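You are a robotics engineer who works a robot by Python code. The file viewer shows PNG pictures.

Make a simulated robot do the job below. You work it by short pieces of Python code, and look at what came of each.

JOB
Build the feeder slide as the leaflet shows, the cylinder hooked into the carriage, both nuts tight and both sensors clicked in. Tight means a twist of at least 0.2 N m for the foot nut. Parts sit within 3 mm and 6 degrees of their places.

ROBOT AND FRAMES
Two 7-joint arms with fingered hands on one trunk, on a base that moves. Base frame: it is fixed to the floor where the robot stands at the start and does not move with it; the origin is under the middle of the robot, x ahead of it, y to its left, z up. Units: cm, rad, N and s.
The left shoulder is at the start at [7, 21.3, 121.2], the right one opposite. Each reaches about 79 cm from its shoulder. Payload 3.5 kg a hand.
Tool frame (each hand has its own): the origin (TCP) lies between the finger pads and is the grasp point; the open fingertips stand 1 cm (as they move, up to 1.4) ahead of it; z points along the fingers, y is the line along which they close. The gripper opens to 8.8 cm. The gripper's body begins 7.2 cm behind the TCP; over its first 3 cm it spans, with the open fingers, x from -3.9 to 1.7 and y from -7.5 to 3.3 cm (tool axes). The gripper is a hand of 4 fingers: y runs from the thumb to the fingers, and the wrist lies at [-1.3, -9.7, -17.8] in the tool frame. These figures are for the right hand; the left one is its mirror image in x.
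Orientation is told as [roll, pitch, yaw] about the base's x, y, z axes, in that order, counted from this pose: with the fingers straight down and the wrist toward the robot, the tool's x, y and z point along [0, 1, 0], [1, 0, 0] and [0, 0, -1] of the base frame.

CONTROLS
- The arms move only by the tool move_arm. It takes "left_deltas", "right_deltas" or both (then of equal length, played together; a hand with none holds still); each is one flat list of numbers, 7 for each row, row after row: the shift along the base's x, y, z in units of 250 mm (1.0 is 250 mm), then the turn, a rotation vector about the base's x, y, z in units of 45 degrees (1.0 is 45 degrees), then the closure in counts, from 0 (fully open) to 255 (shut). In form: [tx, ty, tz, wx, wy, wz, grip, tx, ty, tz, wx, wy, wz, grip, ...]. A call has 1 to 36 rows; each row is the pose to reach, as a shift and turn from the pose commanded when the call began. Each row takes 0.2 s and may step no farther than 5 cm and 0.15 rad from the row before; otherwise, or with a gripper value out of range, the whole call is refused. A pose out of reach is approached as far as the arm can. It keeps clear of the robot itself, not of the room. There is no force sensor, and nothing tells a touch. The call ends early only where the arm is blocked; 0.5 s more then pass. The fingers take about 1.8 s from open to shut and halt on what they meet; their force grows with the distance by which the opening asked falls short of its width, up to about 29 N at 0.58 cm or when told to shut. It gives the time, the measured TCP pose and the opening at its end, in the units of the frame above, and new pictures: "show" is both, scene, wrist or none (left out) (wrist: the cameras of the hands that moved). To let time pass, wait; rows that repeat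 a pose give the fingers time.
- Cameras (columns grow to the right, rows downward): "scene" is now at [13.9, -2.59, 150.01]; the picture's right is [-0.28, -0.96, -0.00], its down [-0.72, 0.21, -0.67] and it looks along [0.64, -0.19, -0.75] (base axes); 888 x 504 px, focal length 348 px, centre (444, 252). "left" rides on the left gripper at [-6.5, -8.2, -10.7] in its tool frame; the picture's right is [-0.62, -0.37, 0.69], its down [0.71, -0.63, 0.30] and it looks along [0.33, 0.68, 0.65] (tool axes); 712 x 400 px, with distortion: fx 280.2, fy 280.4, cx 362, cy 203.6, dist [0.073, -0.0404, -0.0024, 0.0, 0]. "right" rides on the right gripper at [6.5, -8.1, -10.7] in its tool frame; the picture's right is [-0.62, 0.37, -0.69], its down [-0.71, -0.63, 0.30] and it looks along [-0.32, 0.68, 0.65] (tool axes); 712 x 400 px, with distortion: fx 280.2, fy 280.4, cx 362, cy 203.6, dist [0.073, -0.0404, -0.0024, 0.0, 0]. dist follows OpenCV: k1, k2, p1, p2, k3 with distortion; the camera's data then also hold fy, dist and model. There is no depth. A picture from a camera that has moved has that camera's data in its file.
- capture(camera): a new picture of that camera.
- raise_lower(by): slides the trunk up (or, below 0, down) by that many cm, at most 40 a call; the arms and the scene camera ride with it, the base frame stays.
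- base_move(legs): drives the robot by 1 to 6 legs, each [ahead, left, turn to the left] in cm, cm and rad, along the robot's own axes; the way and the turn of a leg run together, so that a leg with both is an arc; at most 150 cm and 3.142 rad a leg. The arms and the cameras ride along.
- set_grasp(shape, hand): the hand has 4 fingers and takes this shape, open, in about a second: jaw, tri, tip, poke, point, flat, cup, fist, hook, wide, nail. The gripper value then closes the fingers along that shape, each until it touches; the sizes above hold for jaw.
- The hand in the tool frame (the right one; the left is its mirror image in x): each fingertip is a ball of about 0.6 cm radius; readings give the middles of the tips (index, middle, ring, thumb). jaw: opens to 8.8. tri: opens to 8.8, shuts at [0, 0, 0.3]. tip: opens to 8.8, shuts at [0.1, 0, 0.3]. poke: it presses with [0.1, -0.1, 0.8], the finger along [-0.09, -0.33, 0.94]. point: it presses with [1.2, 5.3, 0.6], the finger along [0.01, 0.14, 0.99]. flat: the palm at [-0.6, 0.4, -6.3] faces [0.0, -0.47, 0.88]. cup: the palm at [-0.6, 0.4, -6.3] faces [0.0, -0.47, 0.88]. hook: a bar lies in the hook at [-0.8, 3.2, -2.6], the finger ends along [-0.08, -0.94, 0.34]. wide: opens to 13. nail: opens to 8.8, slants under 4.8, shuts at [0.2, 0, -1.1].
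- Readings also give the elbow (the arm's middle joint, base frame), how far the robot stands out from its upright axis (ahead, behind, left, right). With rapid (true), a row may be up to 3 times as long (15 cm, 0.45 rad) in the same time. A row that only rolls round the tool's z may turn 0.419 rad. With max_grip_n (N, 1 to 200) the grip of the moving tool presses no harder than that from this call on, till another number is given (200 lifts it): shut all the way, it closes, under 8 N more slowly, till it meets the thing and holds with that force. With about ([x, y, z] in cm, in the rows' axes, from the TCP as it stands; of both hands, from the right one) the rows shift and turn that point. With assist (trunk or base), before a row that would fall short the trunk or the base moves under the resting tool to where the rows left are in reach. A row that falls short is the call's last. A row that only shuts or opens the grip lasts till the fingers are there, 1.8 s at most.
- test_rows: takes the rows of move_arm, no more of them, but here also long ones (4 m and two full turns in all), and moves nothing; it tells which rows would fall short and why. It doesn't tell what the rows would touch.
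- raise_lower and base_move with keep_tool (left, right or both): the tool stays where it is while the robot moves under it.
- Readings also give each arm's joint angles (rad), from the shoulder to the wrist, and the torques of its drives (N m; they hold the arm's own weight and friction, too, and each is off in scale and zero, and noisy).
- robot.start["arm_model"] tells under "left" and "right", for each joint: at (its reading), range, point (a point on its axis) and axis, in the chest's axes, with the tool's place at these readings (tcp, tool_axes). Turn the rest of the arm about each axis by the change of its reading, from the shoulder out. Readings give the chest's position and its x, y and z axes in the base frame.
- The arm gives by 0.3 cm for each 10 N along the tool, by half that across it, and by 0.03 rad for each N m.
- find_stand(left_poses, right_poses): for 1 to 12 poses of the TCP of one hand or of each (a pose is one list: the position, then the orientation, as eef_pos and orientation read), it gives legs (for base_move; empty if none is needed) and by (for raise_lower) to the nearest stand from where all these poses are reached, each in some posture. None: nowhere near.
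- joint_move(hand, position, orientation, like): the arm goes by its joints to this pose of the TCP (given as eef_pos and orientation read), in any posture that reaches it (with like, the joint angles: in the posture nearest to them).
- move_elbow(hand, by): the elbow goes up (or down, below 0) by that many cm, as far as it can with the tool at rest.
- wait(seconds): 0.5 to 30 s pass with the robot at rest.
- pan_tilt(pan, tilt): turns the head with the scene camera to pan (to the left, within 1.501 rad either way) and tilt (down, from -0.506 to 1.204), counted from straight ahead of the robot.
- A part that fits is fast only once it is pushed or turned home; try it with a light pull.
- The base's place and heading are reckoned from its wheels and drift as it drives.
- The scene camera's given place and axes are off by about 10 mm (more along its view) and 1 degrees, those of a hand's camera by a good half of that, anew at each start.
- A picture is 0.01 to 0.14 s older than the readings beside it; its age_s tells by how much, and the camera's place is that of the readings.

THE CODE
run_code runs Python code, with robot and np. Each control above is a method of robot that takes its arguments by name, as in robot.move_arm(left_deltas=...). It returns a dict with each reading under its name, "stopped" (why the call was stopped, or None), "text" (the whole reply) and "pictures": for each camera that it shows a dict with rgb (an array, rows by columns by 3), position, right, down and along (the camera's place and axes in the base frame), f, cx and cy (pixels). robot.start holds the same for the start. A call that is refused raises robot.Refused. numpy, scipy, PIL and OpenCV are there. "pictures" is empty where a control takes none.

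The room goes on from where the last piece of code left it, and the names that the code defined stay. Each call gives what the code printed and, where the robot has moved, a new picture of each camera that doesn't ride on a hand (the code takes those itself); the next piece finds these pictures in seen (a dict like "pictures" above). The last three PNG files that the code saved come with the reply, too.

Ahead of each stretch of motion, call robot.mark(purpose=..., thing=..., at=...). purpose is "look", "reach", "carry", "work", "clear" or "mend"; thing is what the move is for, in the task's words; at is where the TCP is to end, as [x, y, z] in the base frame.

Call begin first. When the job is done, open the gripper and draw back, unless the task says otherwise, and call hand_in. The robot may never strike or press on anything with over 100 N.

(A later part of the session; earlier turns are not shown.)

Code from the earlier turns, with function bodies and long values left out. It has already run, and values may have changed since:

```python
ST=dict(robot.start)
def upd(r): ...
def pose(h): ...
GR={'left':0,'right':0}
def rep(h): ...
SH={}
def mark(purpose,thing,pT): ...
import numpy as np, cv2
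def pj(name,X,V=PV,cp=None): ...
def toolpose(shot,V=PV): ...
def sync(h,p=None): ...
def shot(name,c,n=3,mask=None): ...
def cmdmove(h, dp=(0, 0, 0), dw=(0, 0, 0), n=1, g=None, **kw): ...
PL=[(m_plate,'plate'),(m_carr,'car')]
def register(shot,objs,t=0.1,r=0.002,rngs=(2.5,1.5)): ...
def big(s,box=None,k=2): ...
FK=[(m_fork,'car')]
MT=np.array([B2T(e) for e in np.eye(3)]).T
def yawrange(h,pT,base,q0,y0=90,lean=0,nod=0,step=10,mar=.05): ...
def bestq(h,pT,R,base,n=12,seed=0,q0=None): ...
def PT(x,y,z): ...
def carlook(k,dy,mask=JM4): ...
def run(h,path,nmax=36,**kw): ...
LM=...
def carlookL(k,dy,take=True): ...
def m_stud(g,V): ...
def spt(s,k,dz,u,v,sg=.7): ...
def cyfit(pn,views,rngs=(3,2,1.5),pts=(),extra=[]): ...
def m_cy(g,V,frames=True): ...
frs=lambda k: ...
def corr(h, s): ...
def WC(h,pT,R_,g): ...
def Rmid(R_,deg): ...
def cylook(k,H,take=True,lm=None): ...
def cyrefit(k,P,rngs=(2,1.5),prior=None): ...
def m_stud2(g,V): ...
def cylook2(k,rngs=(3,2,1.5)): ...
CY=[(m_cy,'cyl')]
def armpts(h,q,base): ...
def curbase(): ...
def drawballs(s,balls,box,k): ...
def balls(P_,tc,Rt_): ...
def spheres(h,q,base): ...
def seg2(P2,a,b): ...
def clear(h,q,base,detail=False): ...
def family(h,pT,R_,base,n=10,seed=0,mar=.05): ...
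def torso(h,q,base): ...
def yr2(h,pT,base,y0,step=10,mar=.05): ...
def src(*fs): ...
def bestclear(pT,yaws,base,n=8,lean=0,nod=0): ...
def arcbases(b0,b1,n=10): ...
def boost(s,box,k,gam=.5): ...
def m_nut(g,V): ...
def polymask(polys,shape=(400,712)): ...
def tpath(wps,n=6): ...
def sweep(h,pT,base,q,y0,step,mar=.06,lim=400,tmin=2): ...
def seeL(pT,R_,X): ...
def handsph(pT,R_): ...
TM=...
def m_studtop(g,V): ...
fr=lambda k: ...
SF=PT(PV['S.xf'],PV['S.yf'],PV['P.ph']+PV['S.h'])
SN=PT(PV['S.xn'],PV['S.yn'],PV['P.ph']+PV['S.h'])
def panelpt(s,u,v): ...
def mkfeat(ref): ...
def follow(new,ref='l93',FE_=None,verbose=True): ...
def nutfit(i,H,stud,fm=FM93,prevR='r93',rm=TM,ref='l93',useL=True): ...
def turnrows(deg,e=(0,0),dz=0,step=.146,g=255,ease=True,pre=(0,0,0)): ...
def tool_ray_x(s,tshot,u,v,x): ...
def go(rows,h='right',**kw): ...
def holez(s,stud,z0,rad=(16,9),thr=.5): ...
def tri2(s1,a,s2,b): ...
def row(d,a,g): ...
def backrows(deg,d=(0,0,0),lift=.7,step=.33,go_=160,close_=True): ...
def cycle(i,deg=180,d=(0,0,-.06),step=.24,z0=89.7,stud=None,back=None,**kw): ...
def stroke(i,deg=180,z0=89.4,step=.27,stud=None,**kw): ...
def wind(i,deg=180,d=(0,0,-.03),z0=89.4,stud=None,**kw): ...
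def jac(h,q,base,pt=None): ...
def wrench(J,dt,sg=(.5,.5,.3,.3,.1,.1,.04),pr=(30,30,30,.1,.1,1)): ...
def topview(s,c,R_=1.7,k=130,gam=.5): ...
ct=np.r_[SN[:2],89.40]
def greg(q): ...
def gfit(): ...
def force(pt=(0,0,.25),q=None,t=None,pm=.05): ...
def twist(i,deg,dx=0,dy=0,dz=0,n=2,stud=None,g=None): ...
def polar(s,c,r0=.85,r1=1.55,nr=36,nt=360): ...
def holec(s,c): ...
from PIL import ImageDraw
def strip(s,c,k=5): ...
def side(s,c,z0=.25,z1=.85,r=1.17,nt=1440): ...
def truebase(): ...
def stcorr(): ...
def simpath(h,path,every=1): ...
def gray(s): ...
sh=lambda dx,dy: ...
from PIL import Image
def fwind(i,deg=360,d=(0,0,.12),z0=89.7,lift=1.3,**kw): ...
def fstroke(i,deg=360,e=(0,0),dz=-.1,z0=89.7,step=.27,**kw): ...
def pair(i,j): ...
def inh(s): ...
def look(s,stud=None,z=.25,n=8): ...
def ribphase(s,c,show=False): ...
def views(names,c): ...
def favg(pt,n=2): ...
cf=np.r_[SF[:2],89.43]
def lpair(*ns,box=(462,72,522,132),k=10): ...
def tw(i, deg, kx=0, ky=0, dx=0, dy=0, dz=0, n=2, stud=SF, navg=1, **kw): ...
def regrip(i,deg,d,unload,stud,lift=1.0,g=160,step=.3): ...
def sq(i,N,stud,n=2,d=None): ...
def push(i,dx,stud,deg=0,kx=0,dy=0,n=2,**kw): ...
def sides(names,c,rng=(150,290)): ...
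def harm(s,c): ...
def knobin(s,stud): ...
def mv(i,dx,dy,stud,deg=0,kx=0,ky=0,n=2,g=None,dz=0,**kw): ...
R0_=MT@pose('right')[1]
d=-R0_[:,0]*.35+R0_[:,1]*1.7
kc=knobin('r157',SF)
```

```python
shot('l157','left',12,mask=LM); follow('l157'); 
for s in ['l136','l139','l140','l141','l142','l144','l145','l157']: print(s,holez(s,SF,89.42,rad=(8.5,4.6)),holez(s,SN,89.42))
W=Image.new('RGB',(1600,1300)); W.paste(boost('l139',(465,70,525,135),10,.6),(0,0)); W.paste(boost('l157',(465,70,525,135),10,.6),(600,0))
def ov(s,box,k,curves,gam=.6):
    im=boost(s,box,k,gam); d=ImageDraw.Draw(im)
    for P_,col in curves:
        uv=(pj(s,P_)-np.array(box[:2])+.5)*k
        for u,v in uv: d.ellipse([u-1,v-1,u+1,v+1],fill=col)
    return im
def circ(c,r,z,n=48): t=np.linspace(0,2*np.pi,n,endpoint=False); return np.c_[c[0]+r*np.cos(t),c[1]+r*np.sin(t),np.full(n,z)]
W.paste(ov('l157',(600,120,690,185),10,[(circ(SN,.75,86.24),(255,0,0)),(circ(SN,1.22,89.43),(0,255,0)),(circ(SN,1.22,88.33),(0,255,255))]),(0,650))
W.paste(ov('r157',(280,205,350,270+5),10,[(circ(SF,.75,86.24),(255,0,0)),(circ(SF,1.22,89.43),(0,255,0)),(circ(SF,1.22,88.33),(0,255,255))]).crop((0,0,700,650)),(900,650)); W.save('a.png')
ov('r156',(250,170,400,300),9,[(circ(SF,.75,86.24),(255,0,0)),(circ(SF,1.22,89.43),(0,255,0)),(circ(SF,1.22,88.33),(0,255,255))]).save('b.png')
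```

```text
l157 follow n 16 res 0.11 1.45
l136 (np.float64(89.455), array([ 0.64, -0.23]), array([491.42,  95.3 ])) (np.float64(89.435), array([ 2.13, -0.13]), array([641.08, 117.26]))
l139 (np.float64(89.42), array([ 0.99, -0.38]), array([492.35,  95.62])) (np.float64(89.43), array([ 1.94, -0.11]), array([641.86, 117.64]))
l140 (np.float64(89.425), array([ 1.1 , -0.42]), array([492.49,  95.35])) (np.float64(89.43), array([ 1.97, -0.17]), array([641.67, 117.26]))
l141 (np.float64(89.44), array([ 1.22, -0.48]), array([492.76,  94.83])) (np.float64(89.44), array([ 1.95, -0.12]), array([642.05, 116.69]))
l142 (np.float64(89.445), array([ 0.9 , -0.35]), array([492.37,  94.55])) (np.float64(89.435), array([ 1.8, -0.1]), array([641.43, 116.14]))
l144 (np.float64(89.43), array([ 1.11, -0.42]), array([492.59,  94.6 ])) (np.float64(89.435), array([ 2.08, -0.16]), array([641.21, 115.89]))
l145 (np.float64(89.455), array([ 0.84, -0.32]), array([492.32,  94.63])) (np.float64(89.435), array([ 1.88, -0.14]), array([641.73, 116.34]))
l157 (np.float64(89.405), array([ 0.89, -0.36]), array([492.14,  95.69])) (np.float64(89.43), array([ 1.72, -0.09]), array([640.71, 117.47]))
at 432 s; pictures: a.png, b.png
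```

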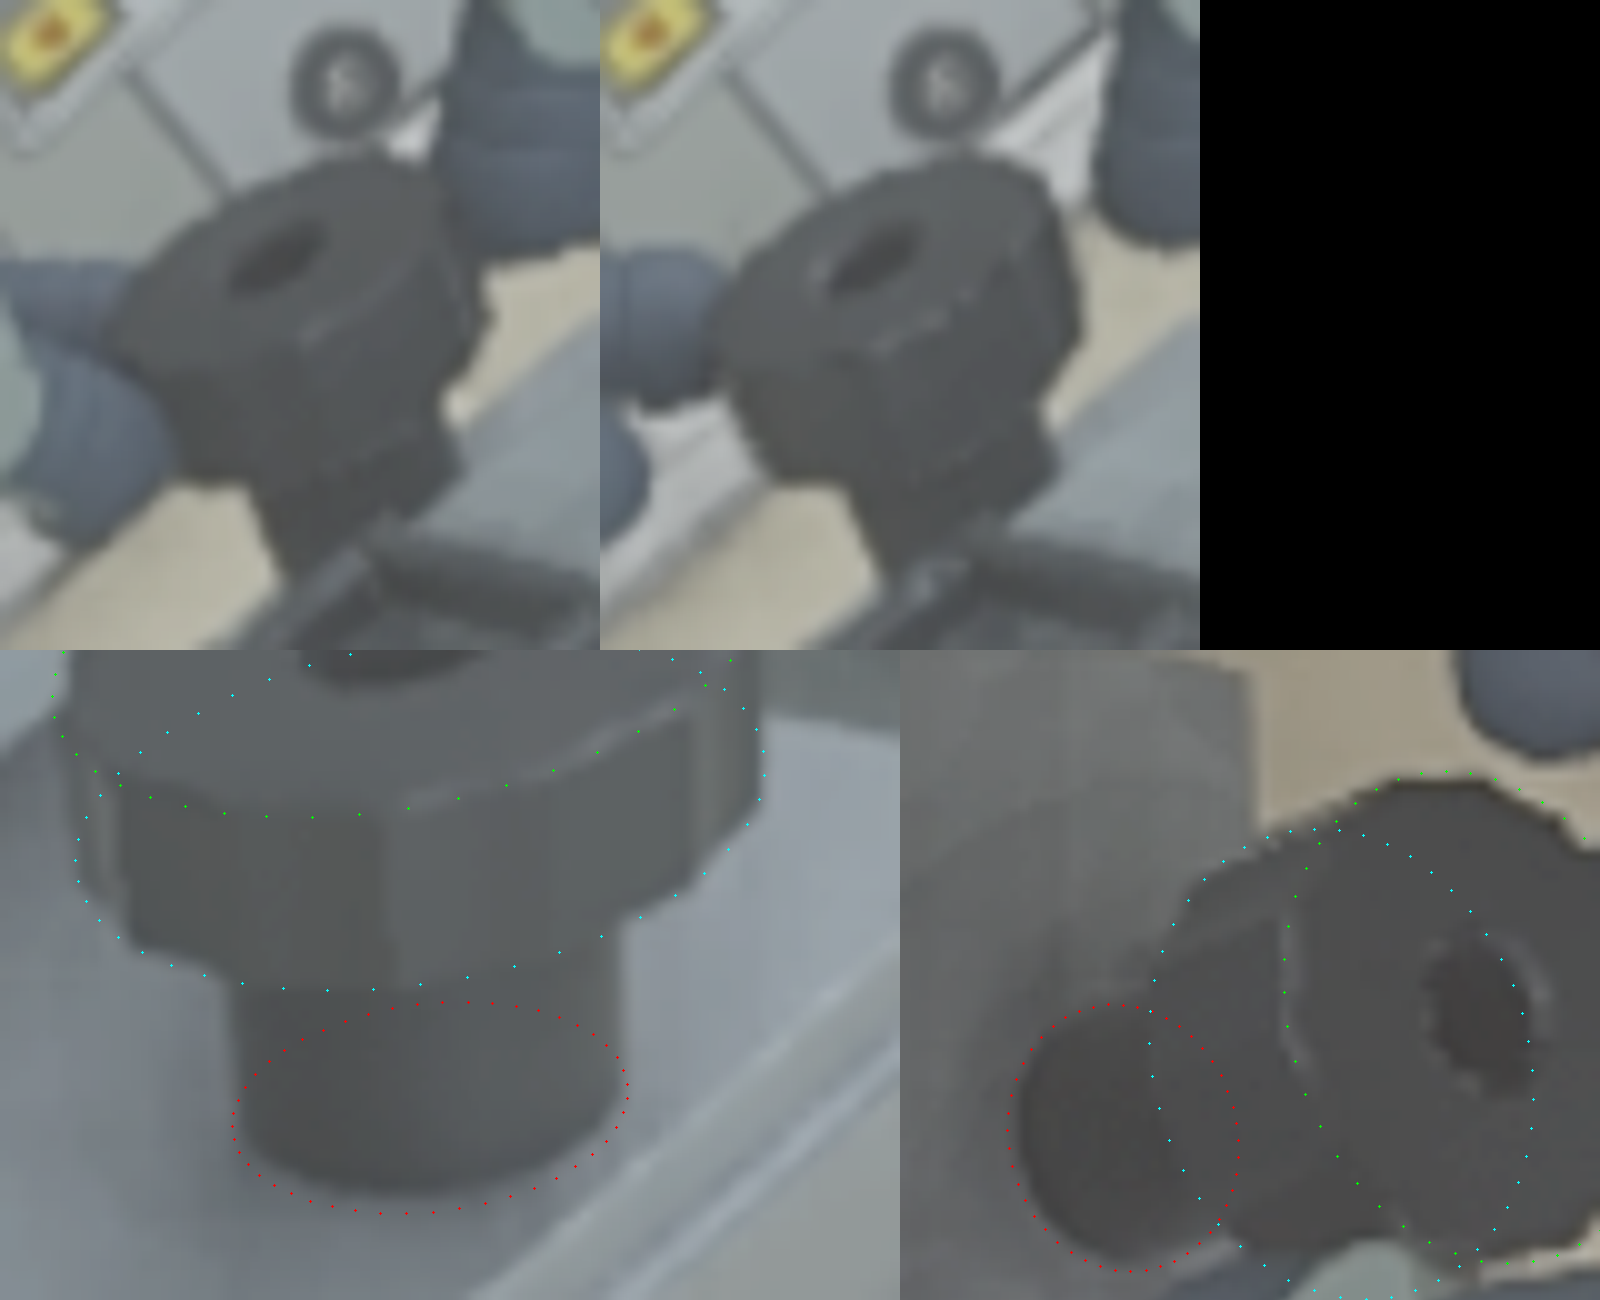

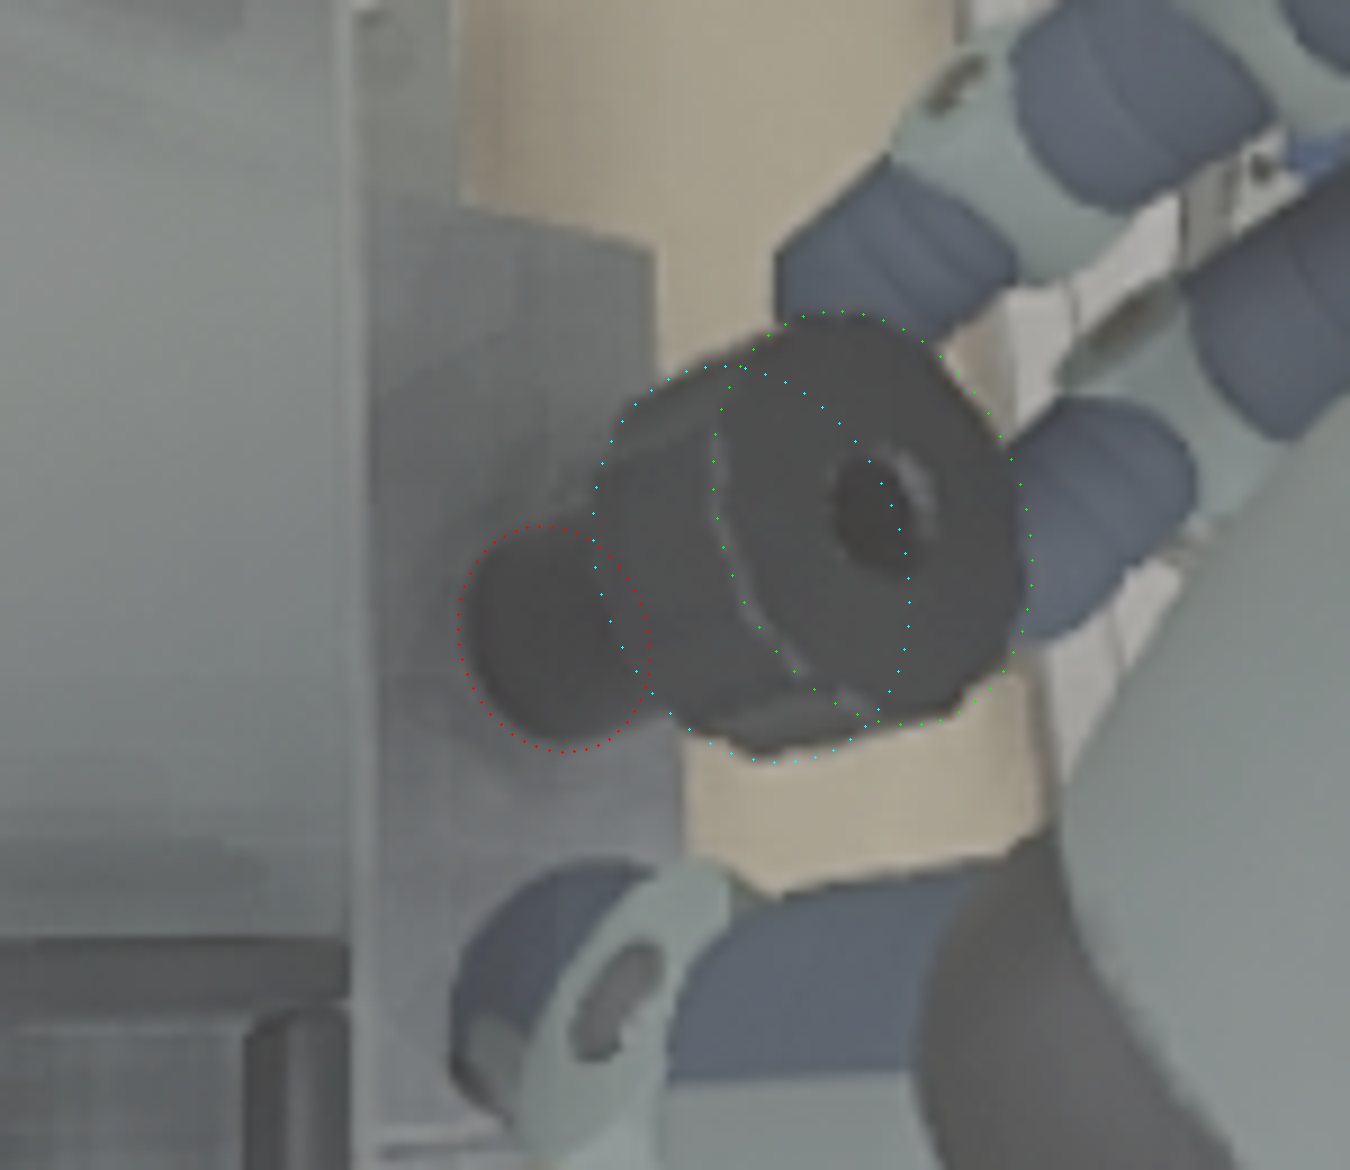

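```python
Rt,ot=toolpose('r157'); tgt=SF+[.87,.35,0]; tgt[2]=92.6; d=tgt-ot
mark('reach','foot nut 2 (tighten)',np.r_[tgt[:2],90.2])
a=np.radians(90-52.5)
rows=row((0,0,0),0,120)+row((0,0,.8),.03,120)+row(d*[.2,.2,.6],.15,120)+row(d*[.5,.5,.85],.29,120)+row(d*[.75,.75,1],.43,120)+row(d*[.92,.92,1],.57,120)+row(d,a,120)
go(rows); r=upd(robot.set_grasp(shape='poke',hand='right')); print(r['text'][:900]); sync('right'); rep('right'); print(ST['right_fingertips'])
shot('r158','right',6); shot('l158','left',6,mask=LM); follow('l158')
W=Image.new('RGB',(1424,1600)); W.paste(big('r158'),(0,0)); W.paste(big('l158'),(0,800)); W.save('a.png')
```

```text
right T [73.42 32.24 92.66] rpy(deg) [-0.1 -0.2 89.9] w 4.54 q [1.986, 0.607, 0.545, 2.409, 0.288, 0.78, -0.838] elbowT [ 92.  15. 133.] tau [10.73, -0.76, 3.08, 1.64, -0.34, 0.42, 0.1] t 434.8
time: 436.4
left_eef_pos: [76.7, 21.26, 91.29]
left_orientation: [-0.284, -0.221, -0.443]
left_gripper_width: 8.8
left_shape: jaw
left_fingertips: [[-0.45, 4.88, 0.17], [0.91, 4.99, 0.35], [2.25, 4.93, 0.06], [0.06, -4.97, 0.08]]
left_joint angles: [1.864, 0.178, 0.183, 1.681, -0.686, -0.138, -1.096]
left_joint torques: [13.52, 0.26, 2.86, -1.95, -1.16, 0.08, 0.05]
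left_elbow: [53.9, 33.62, 130.89]
right_eef_pos: [80.13, 5.56, 92.6]
right_orientation: [-0.002, -0.001, 1.225]
right_gripper_width: 0.0
right_shape: poke
right_fingertips: [[0.06, 0.55, 0.41], [-0.69, -0.31, -3.63], [-2.02, -0.61, -4.24], [0.9, 0.1, -3.31]]
right_joint angles: [1.986, 0.607, 0.545, 2.409, 0.288, 0.78, -0.836]
right_joint torques: [10.68, -1.05, 3.07, 1.62, -0.36, 0.37, -0.02]
right_elbow: [91.59, -17.06, 132.66]
trunk travel left (down, up): [-81.2, 2.8]
robot x, y, heading: [44.12, -9.79, 0.709]
stands out: 
right T [73.45 32.2  92.65] rpy(deg) [-0.1 -0.2 89.9] w 0.0 q [1.986, 0.607, 0.545, 2.409, 0.288, 0.78, -0.836] elbowT [ 92.  15. 133.] tau [10.68, -1.05, 3.07, 1.62, -0.36, 0.37, -0.02] t 436.4
[[0.06, 0.55, 0.41], [-0.69, -0.31, -3.63], [-2.02, -0.61, -4.24], [0.9, 0.1, -3.31]]
l158 follow n 16 res 0.09 0.99
at 436 s; pictures: scene, a.png
```

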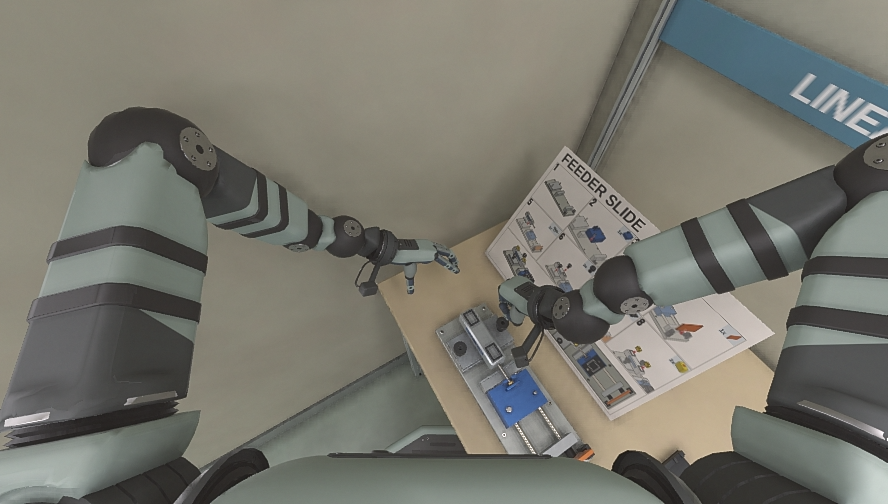

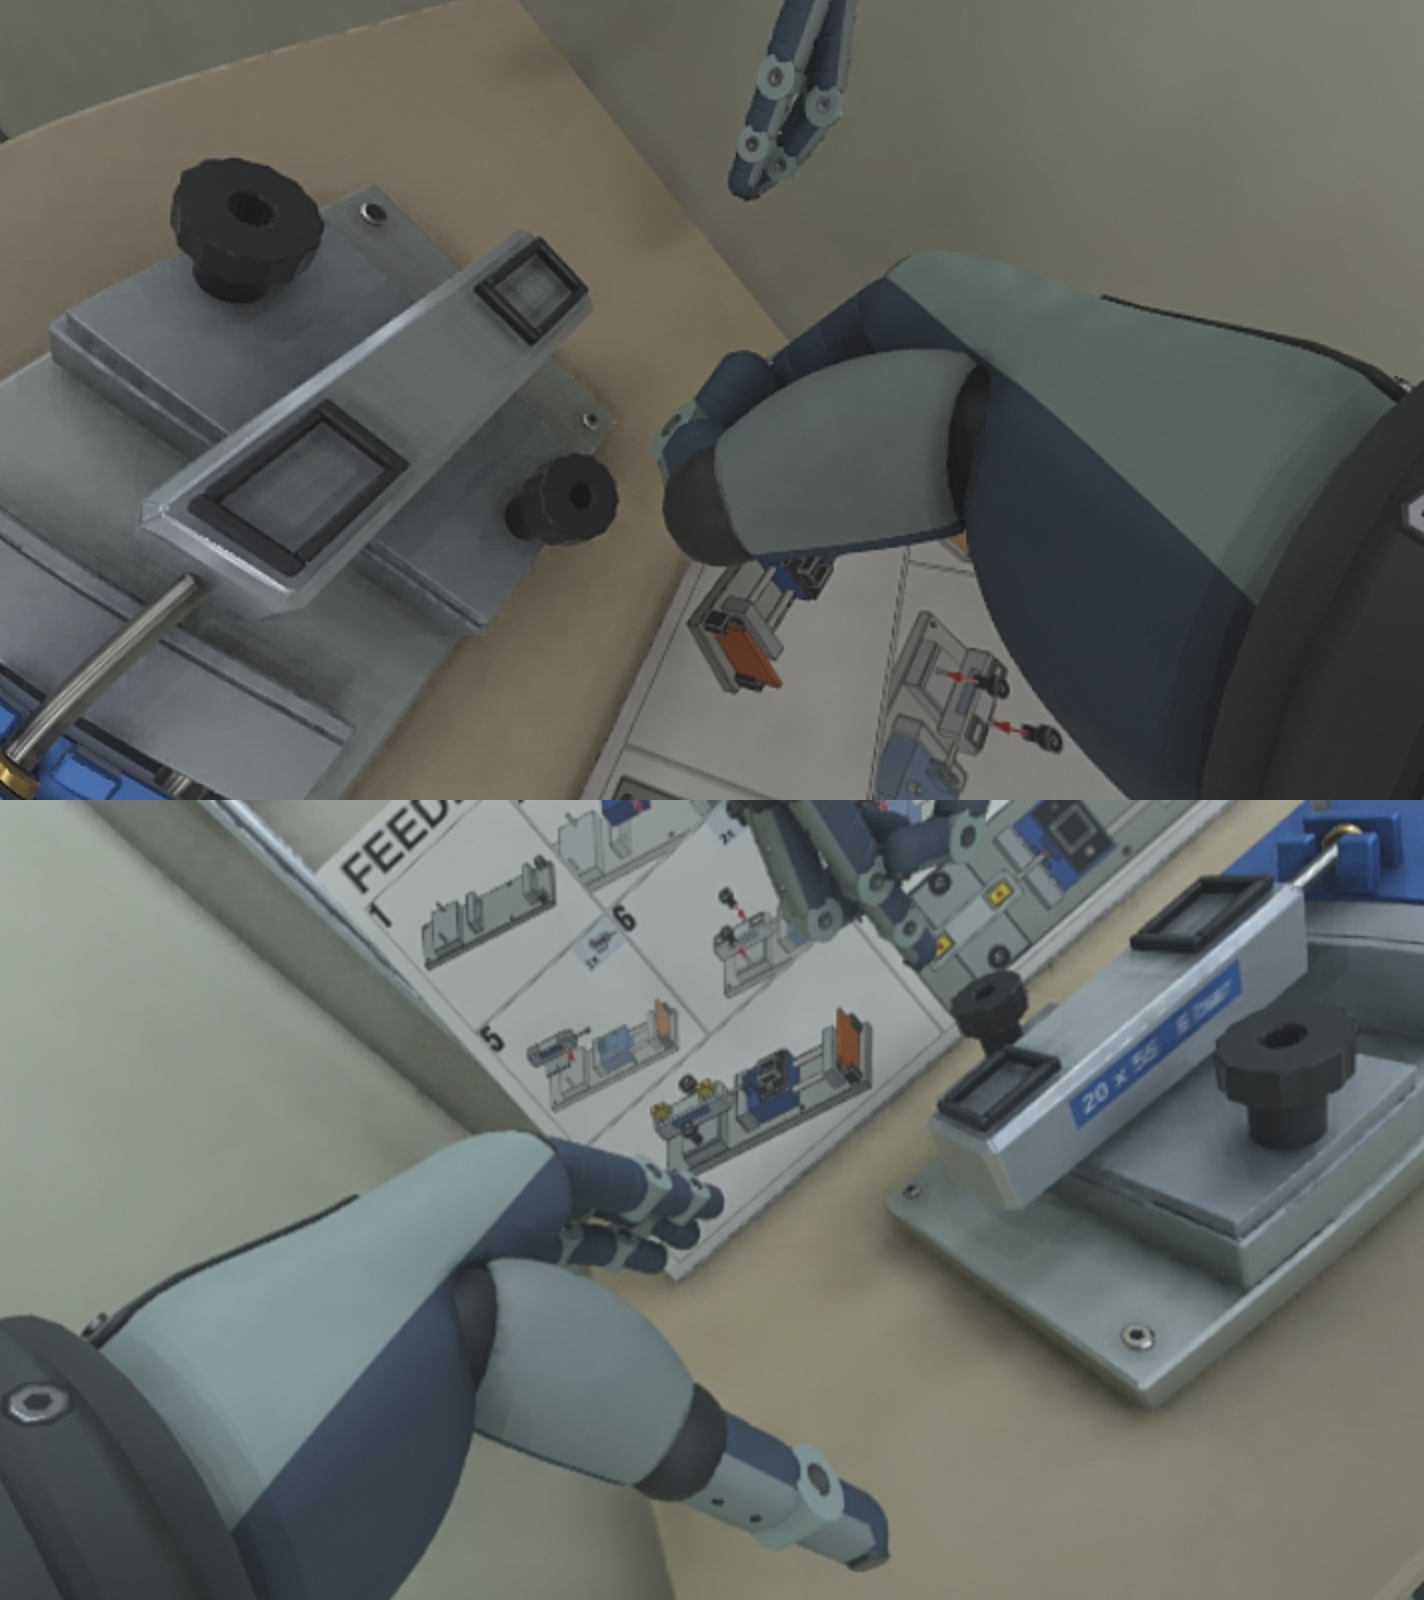

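```python
print(TM)
PKM=[[(318,215),(335,190),(362,170),(395,160),(440,130),(465,118),(560,140),(712,170),(712,400),(540,400),(485,330),(470,280),(375,290),(330,275)]]
GR['right']=0
def lookp(s,stud):
    shot(s,'right',5,mask=PKM); register(s,PL+CY+FK,.2,.004); Rt,ot=toolpose(s); tip=ot+Rt@np.array(ST['right_fingertips'][0]); print('tcp',ot.round(2),'tip in hand',ST['right_fingertips'][0],'tip-stud',(tip-np.r_[stud[:2],89.42]).round(2)); return Rt,ot,tip
Rt,ot,tip=lookp('r158',SF); print(ribphase('r158',cf),ribphase('r158',ct),holec('r158',cf)-cf,holec('r158',ct)-ct)
F0=force((.1,.3,.9))
d=np.r_[SF[:2]+[.97,.25],89.41+.6]-tip; print(d)
go(row(d*[.7,.7,.45],0,0)+row(d*[1,1,.8],0,0)+row(d,0,0)+row(d+[0,0,-.3],0,0))
Rt,ot,tip=lookp('r159',SF); force((.1,.3,.9)); shot('l159','left',6,mask=LM); follow('l159')
def pk(i,stud=SF,box=(440,30,560,130)):
    Rt,ot=toolpose(f'r{i}'); tip=ot+Rt@np.array(SH[f'r{i}']['tips'][0]); W=Image.new('RGB',(1800,800))
    W.paste(ov(f'l{i}',box,8,[(circ(tip,.01,tip[2],2),(255,0,0)),(circ(tip,.6,tip[2],24),(255,0,0)),(circ(stud,1.22,89.42),(0,255,0))]),(0,0))
    W.paste(ov(f'r{i}',(270,170,390,290),7,[(circ(tip,.6,tip[2],24),(255,0,0)),(circ(stud,1.22,89.42),(0,255,0))]),(960,0)); W.save('a.png')
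pk(159)
```

```text
[[(326, 208), (338, 192), (346, 178), (385, 150), (445, 122), (712, 185), (712, 400), (590, 400), (485, 282), (400, 312), (380, 316), (350, 303), (315, 292), (304, 278), (305, 262), (316, 252), (334, 249), (345, 253), (363, 255), (362, 240), (355, 226), (342, 218), (330, 221)]]
r158 shift [-4.5 -0.5] [0.16 0.04 0.1 ] [ 0.     -0.0022 -0.0032]
tcp [73.57 31.76 92.61] tip in hand [0.06, 0.55, 0.41] tip-stud [0.84 0.85 2.78]
(np.float64(8.3), np.float64(0.016), 290) (np.float64(18.0), np.float64(0.018), 270) [-0.01987171 -0.00565608  0.        ] [-0.05562502 -0.02557199  0.        ]
dtau [ 0.37  0.26 -0.16  0.9   0.07  0.1  -0.07] wrench [-0.8  -2.24 -3.74 -0.03 -0.   -0.05] sd [0.5  1.33 2.21 0.1  0.05 0.05]
[ 0.12926676 -0.60432619 -2.19421254]
right T [73.72 31.72 90.36] rpy(deg) [-0.2 -0.4 89.8] w 0.0 q [1.887, 0.639, 0.524, 2.372, 0.178, 0.826, -0.981] elbowT [ 93.  15. 130.] tau [8.13, -1.13, 2.03, 2.46, -0.11, -0.19, -0.01] t 437.7
r159 shift [-1.5  0.5] [0.02 0.01 0.1 ] [ 0.0013 -0.0012 -0.0007]
tcp [73.7  31.26 90.32] tip in hand [0.21, -0.09, 0.18] tip-stud [ 0.81 -0.29  0.72]
dtau [-2.13  0.1  -1.16  1.25  0.37 -0.42 -0.06] wrench [ 0.89 -2.07  2.1  -0.04 -0.01 -0.05] sd [0.52 1.34 2.22 0.1  0.05 0.05]
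l159 follow n 15 res 0.16 1.02
at 438 s; pictures: scene, a.png
```

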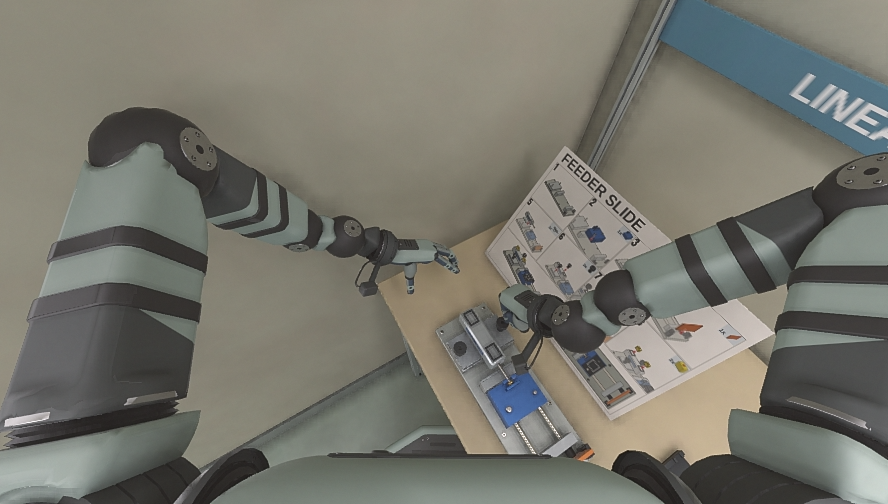

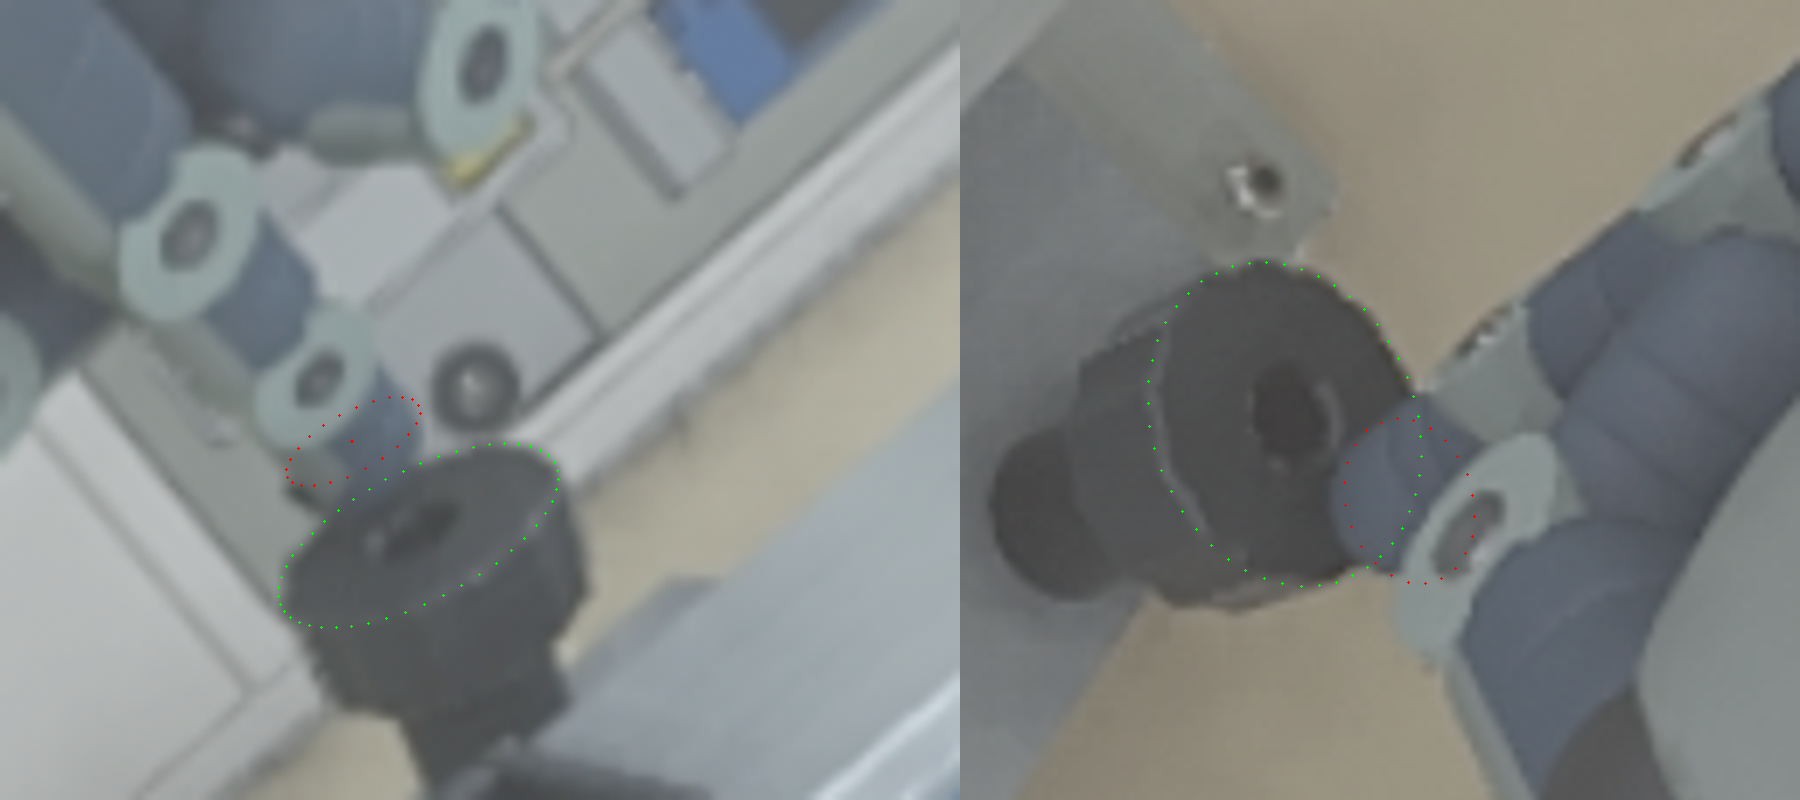

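```python
print(ST['right_fingertips'])
mark('work','foot nut 2 (tighten)',np.r_[SF[:2]+[1.1,-.6],89.8])
d=np.array([.17,.55,0])
go(row((0,0,.35),0,0)+row(d+[0,0,.35],0,0)+row(d,0,0)+row(d+[0,-.1,-.5],0,0)); print(ST['right_fingertips'])
Rt,ot,tip=lookp('r160',SF); force((.1,0,.9)); shot('l160','left',6,mask=LM); follow('l160'); pk(160); sides(['r158','r159','r160'],cf)
```

```text
[[0.21, -0.09, 0.18], [-0.8, -0.34, -3.84], [-2.08, -0.59, -4.63], [0.62, -0.31, -3.52]]
right T [73.8  32.29 90.26] rpy(deg) [-0.  -0.9 89.6] w 0.0 q [1.885, 0.634, 0.527, 2.349, 0.168, 0.81, -0.983] elbowT [ 93.  14. 130.] tau [4.32, -1.65, -0.61, 3.32, 1.06, -1.49, -0.12] t 438.9
[[0.21, -0.09, 0.18], [-0.8, -0.34, -3.84], [-2.08, -0.59, -4.63], [0.48, -0.28, -3.5]]
r160 shift [-6.  2.] [0.11 0.11 0.19] [-0.0006 -0.0006 -0.0011]
tcp [73.88 31.94 90.32] tip in hand [0.21, -0.09, 0.18] tip-stud [0.99 0.39 0.72]
dtau [-6.08 -0.44 -3.86  2.21  1.55 -1.72 -0.17] wrench [ 3.35 -4.64 12.41 -0.01  0.   -0.17] sd [0.52 1.33 2.25 0.1  0.05 0.05]
l160 follow n 16 res 0.12 2.0
at 439 s; pictures: scene, a.png, b.png
```

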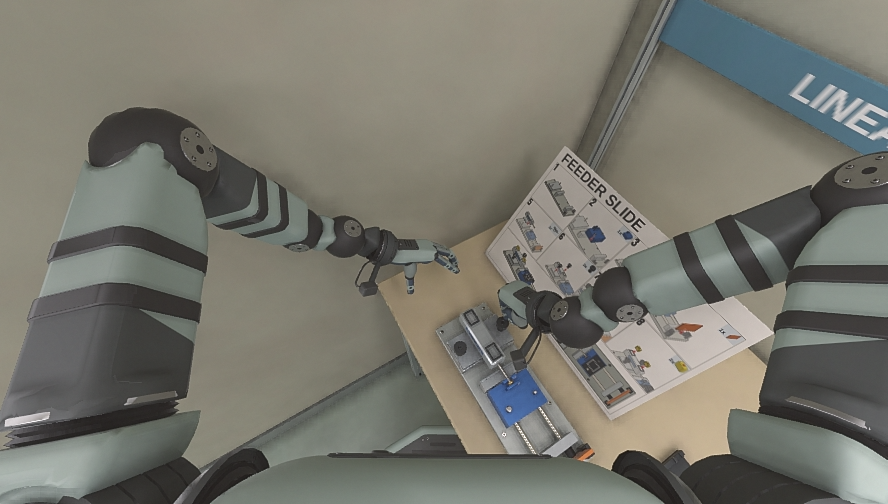

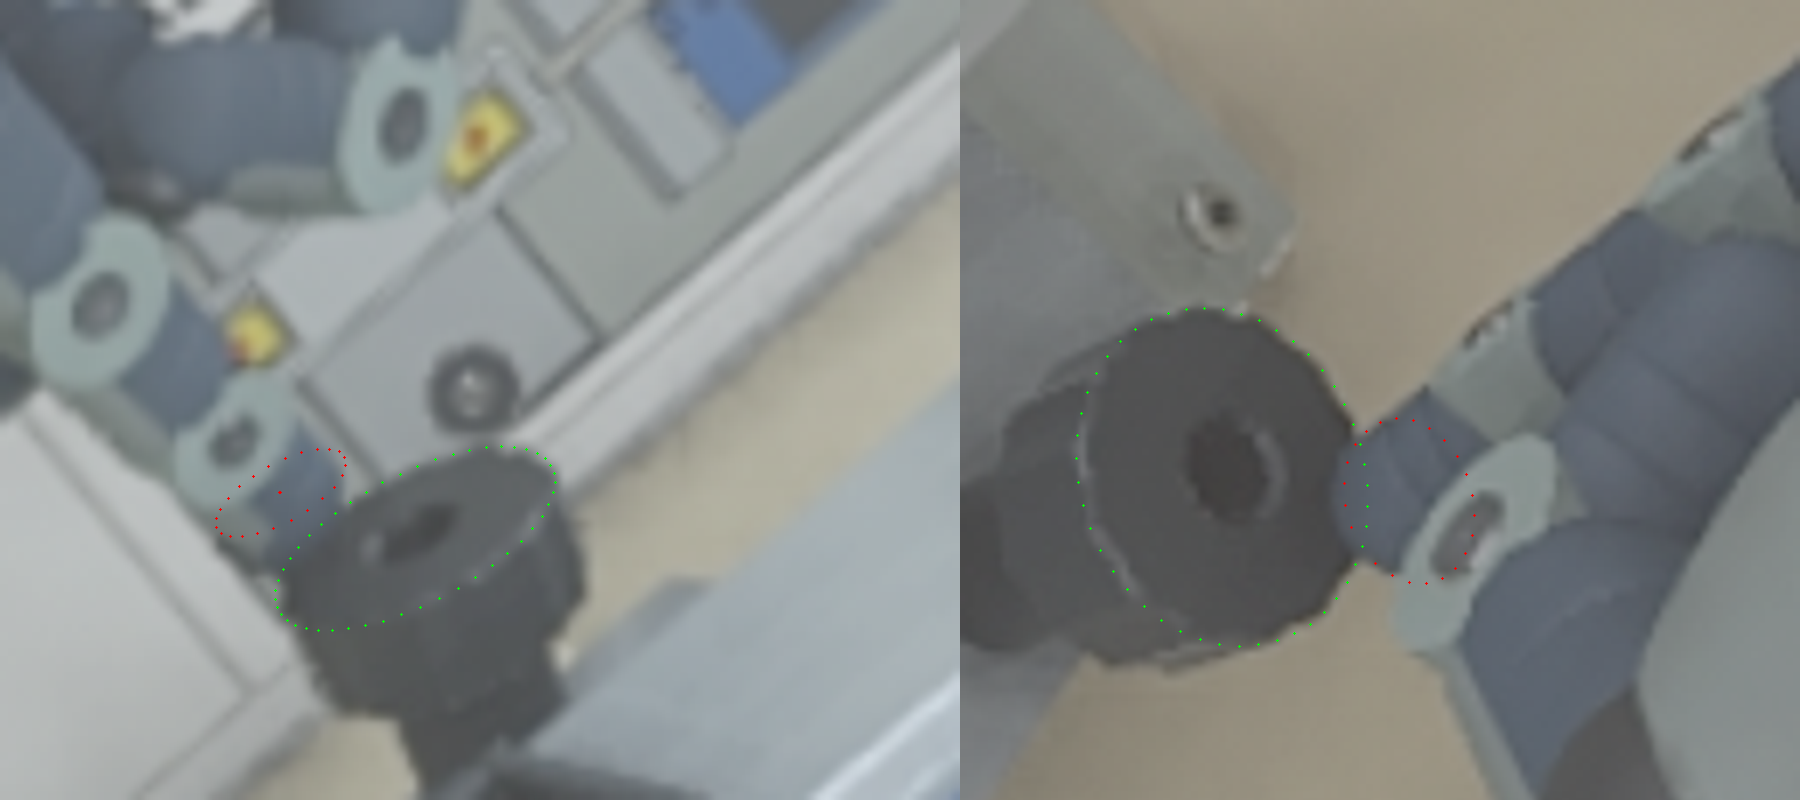

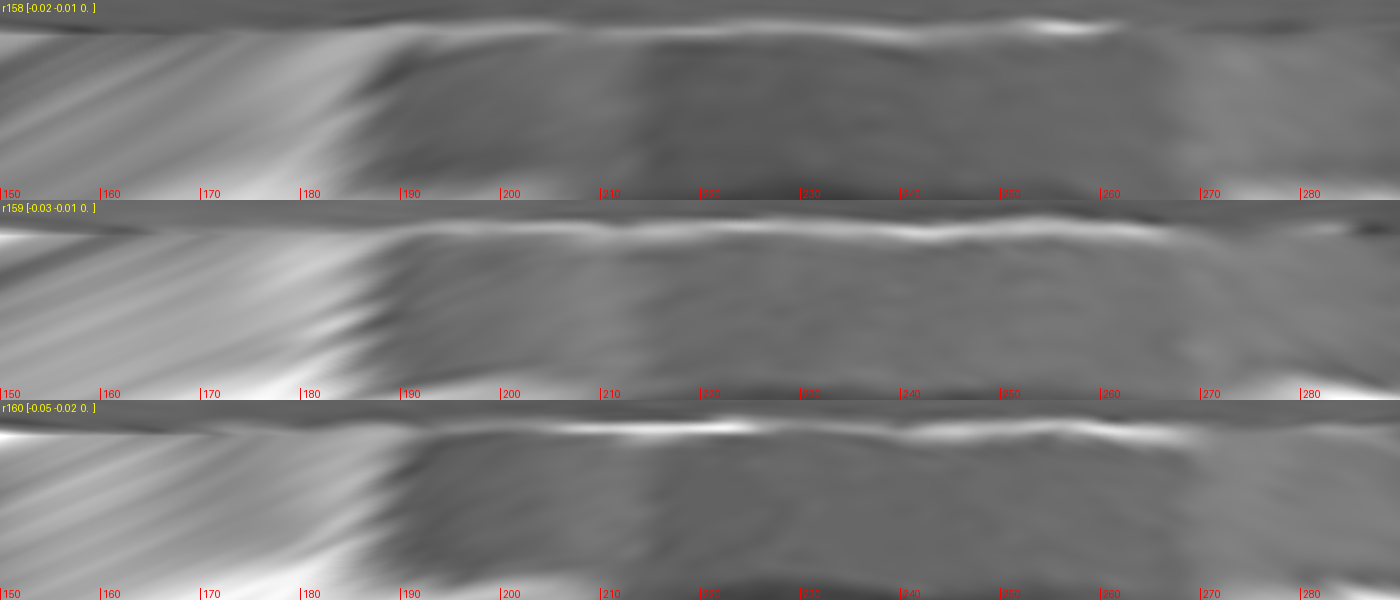

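```python
def drive1(i,d,stud=SF,n=2,deg=0):
    go(sum([row(np.array(d,float)*k/n,-np.radians(deg)*k/n,0) for k in range(1,n+1)],[]))
    Rt,ot,tip=lookp(f'r{i}',stud); t=np.array(ST['right_fingertips'][0]); w=force(t+[0,0,.7]); F=Rt@(w[:3]-F0[:3]); c=holec(f'r{i}',np.r_[stud[:2],89.42]); r_=tip[:2]-c[:2]
    print('F world',F.round(1),'r',r_.round(2),'T cw %.3f'%(-(r_[0]*F[1]-r_[1]*F[0])/100),'ratio %.2f'%(np.hypot(*F[:2])/abs(F[2])),'rib',[float(x) for x in ribphase(f'r{i}',np.r_[stud[:2],89.42])])
    shot(f'l{i}','left',4,mask=LM); follow(f'l{i}',verbose=False)
drive1(161,(0,-.55,0)); pk(161); sides(['r159','r160','r161'],cf)
```

```text
right T [73.84 31.83 90.39] rpy(deg) [-0.1 -1.2 89.5] w 0.0 q [1.883, 0.651, 0.517, 2.367, 0.148, 0.827, -1.009] elbowT [ 93.  14. 130.] tau [3.62, -1.4, -1.66, 4.07, 1.5, -1.57, -0.22] t 439.7
r161 shift [-6.   4.5] [0.04 0.17 0.18] [ 0.0016  0.001  -0.0006]
tcp [73.84 31.53 90.44] tip in hand [0.27, 0.33, 0.3] tip-stud [0.9  0.41 0.73]
dtau [-6.62 -0.15 -4.86  2.84  2.   -1.79 -0.27] wrench [ 2.64 -7.19 11.42 -0.03 -0.   -0.19] sd [0.53 1.35 2.25 0.1  0.05 0.05]
F world [ -3.5  -4.5 -15.3] r [0.91 0.38] T cw 0.028 ratio 0.38 rib [8.7, 0.011, 252.0]
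at 440 s; pictures: scene, a.png, b.png
```

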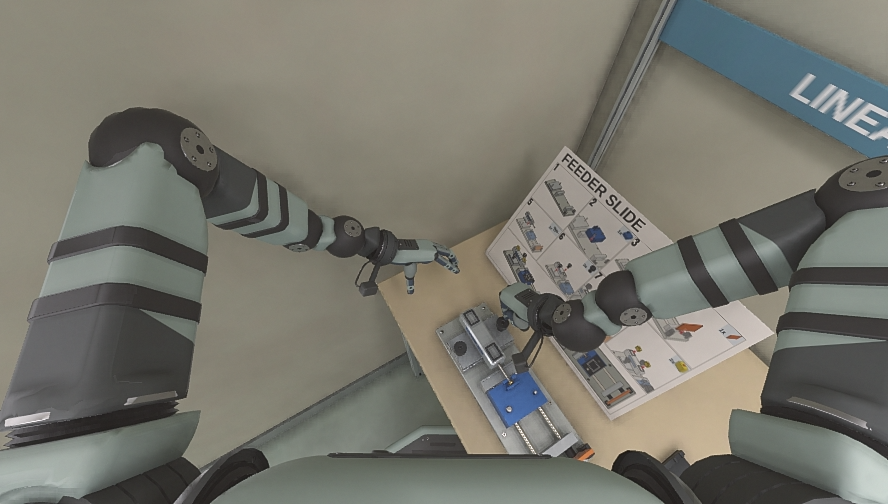

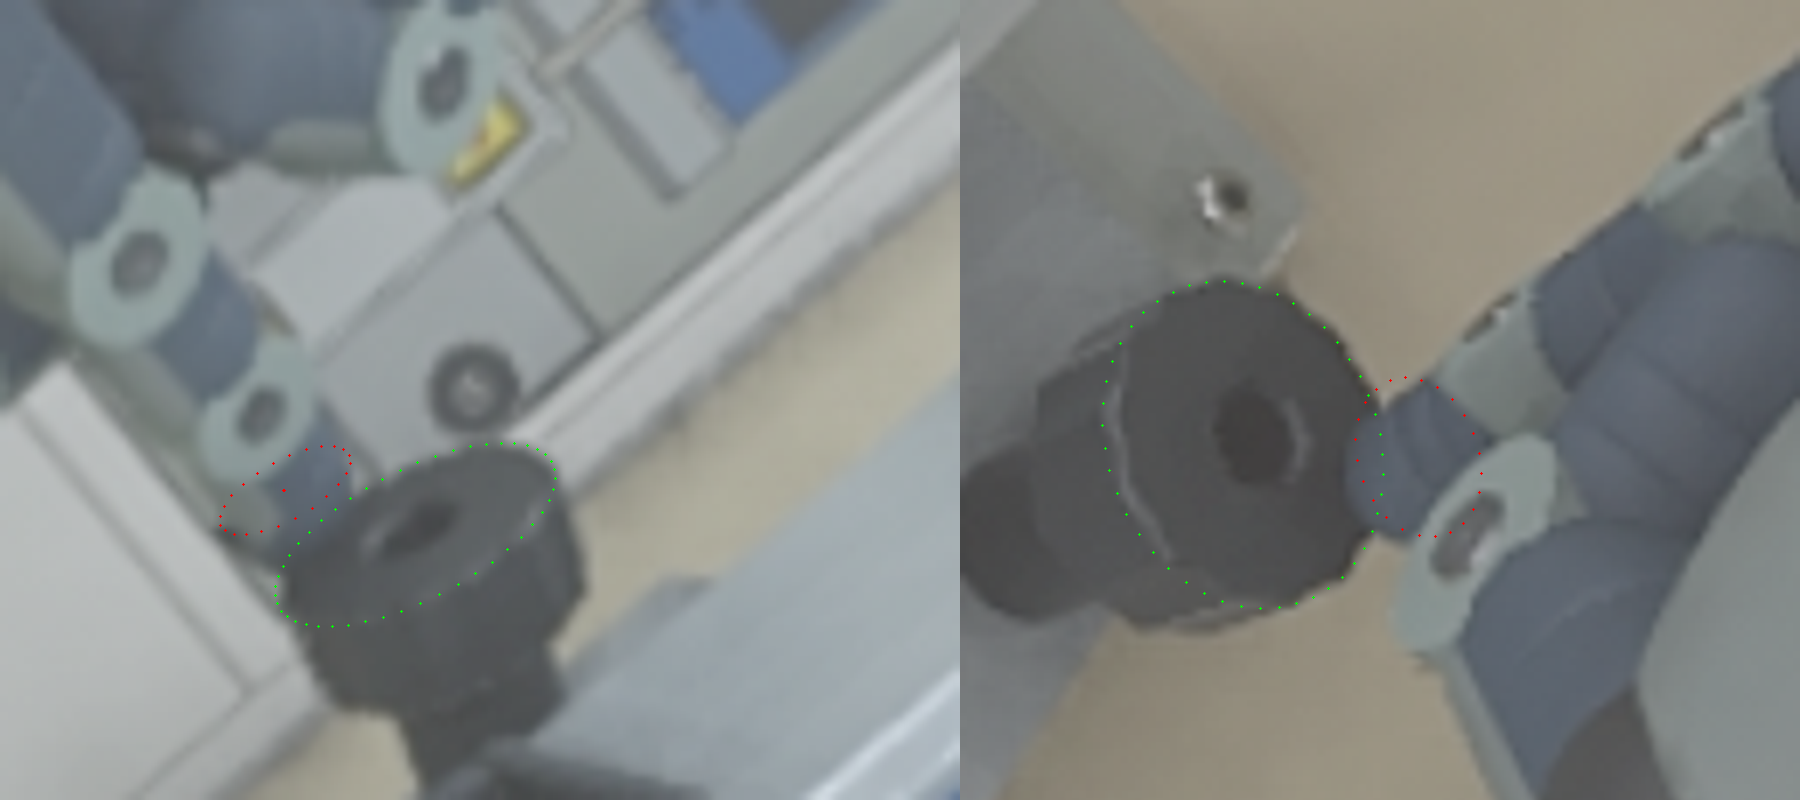

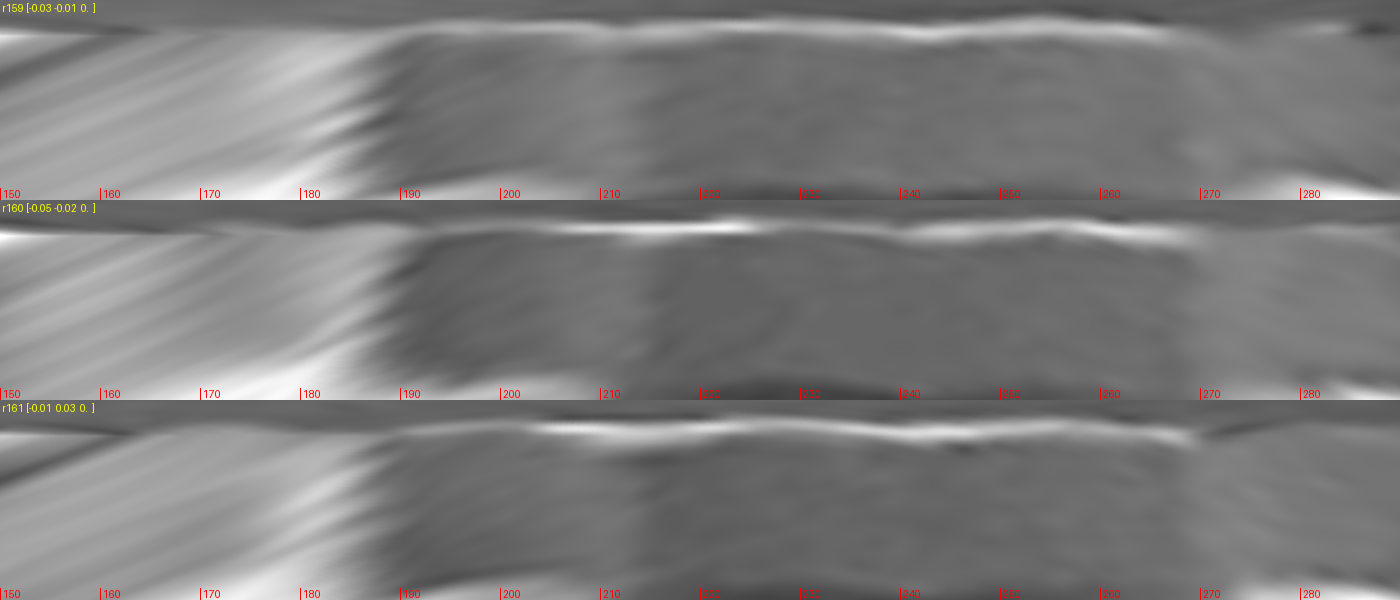

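```python
def drive1(i,d,stud=SF,n=2,w=(0,0,0)):
    cmdmove('right',np.array(d,float),np.radians(w),n=n,g=0)
    Rt,ot,tip=lookp(f'r{i}',stud); t=np.array(ST['right_fingertips'][0]); wr=force(t+[0,0,.7]); F=Rt@(wr[:3]-F0[:3]); c=holec(f'r{i}',np.r_[stud[:2],89.42]); r_=tip[:2]-c[:2]
    print('F world',F.round(1),'r',r_.round(2),'T cw %.3f'%(-(r_[0]*F[1]-r_[1]*F[0])/100),'ratio %.2f'%(np.hypot(*F[:2])/abs(F[2])),'rib',[float(x) for x in ribphase(f'r{i}',np.r_[stud[:2],89.42])])
    shot(f'l{i}','left',4,mask=LM); follow(f'l{i}',verbose=False)
drive1(162,(.1,-.1,-.1),w=(-12,0,0),n=3); pk(162); sides(['r160','r161','r162'],cf)
```

```text
right T [73.88 32.13 90.33] rpy(deg) [-0.1 10.6 89.6] w 0.0 q [1.986, 0.464, 0.569, 2.283, 0.443, 0.559, -0.628] elbowT [ 90.  18. 134.] tau [3.91, -1.24, -1.51, 5.17, 1.71, -1.79, -0.18] t 440.8
r162 shift [-0.5  1.5] [-0.04  0.04  0.09] [ 0.0016 -0.0022 -0.0011]
tcp [73.81 31.7  90.29] tip in hand [0.16, -0.1, 0.19] tip-stud [0.97 0.1  0.7 ]
dtau [-7.3  -0.36 -4.73  5.11  1.98 -2.07 -0.23] wrench [ 0.56 -8.61 11.61 -0.06 -0.01 -0.05] sd [0.43 1.24 1.92 0.1  0.05 0.05]
F world [ -1.5  -9.  -13.9] r [0.96 0.11] T cw 0.085 ratio 0.66 rib [8.1, 0.022, 257.0]
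at 441 s; pictures: scene, a.png, b.png
```

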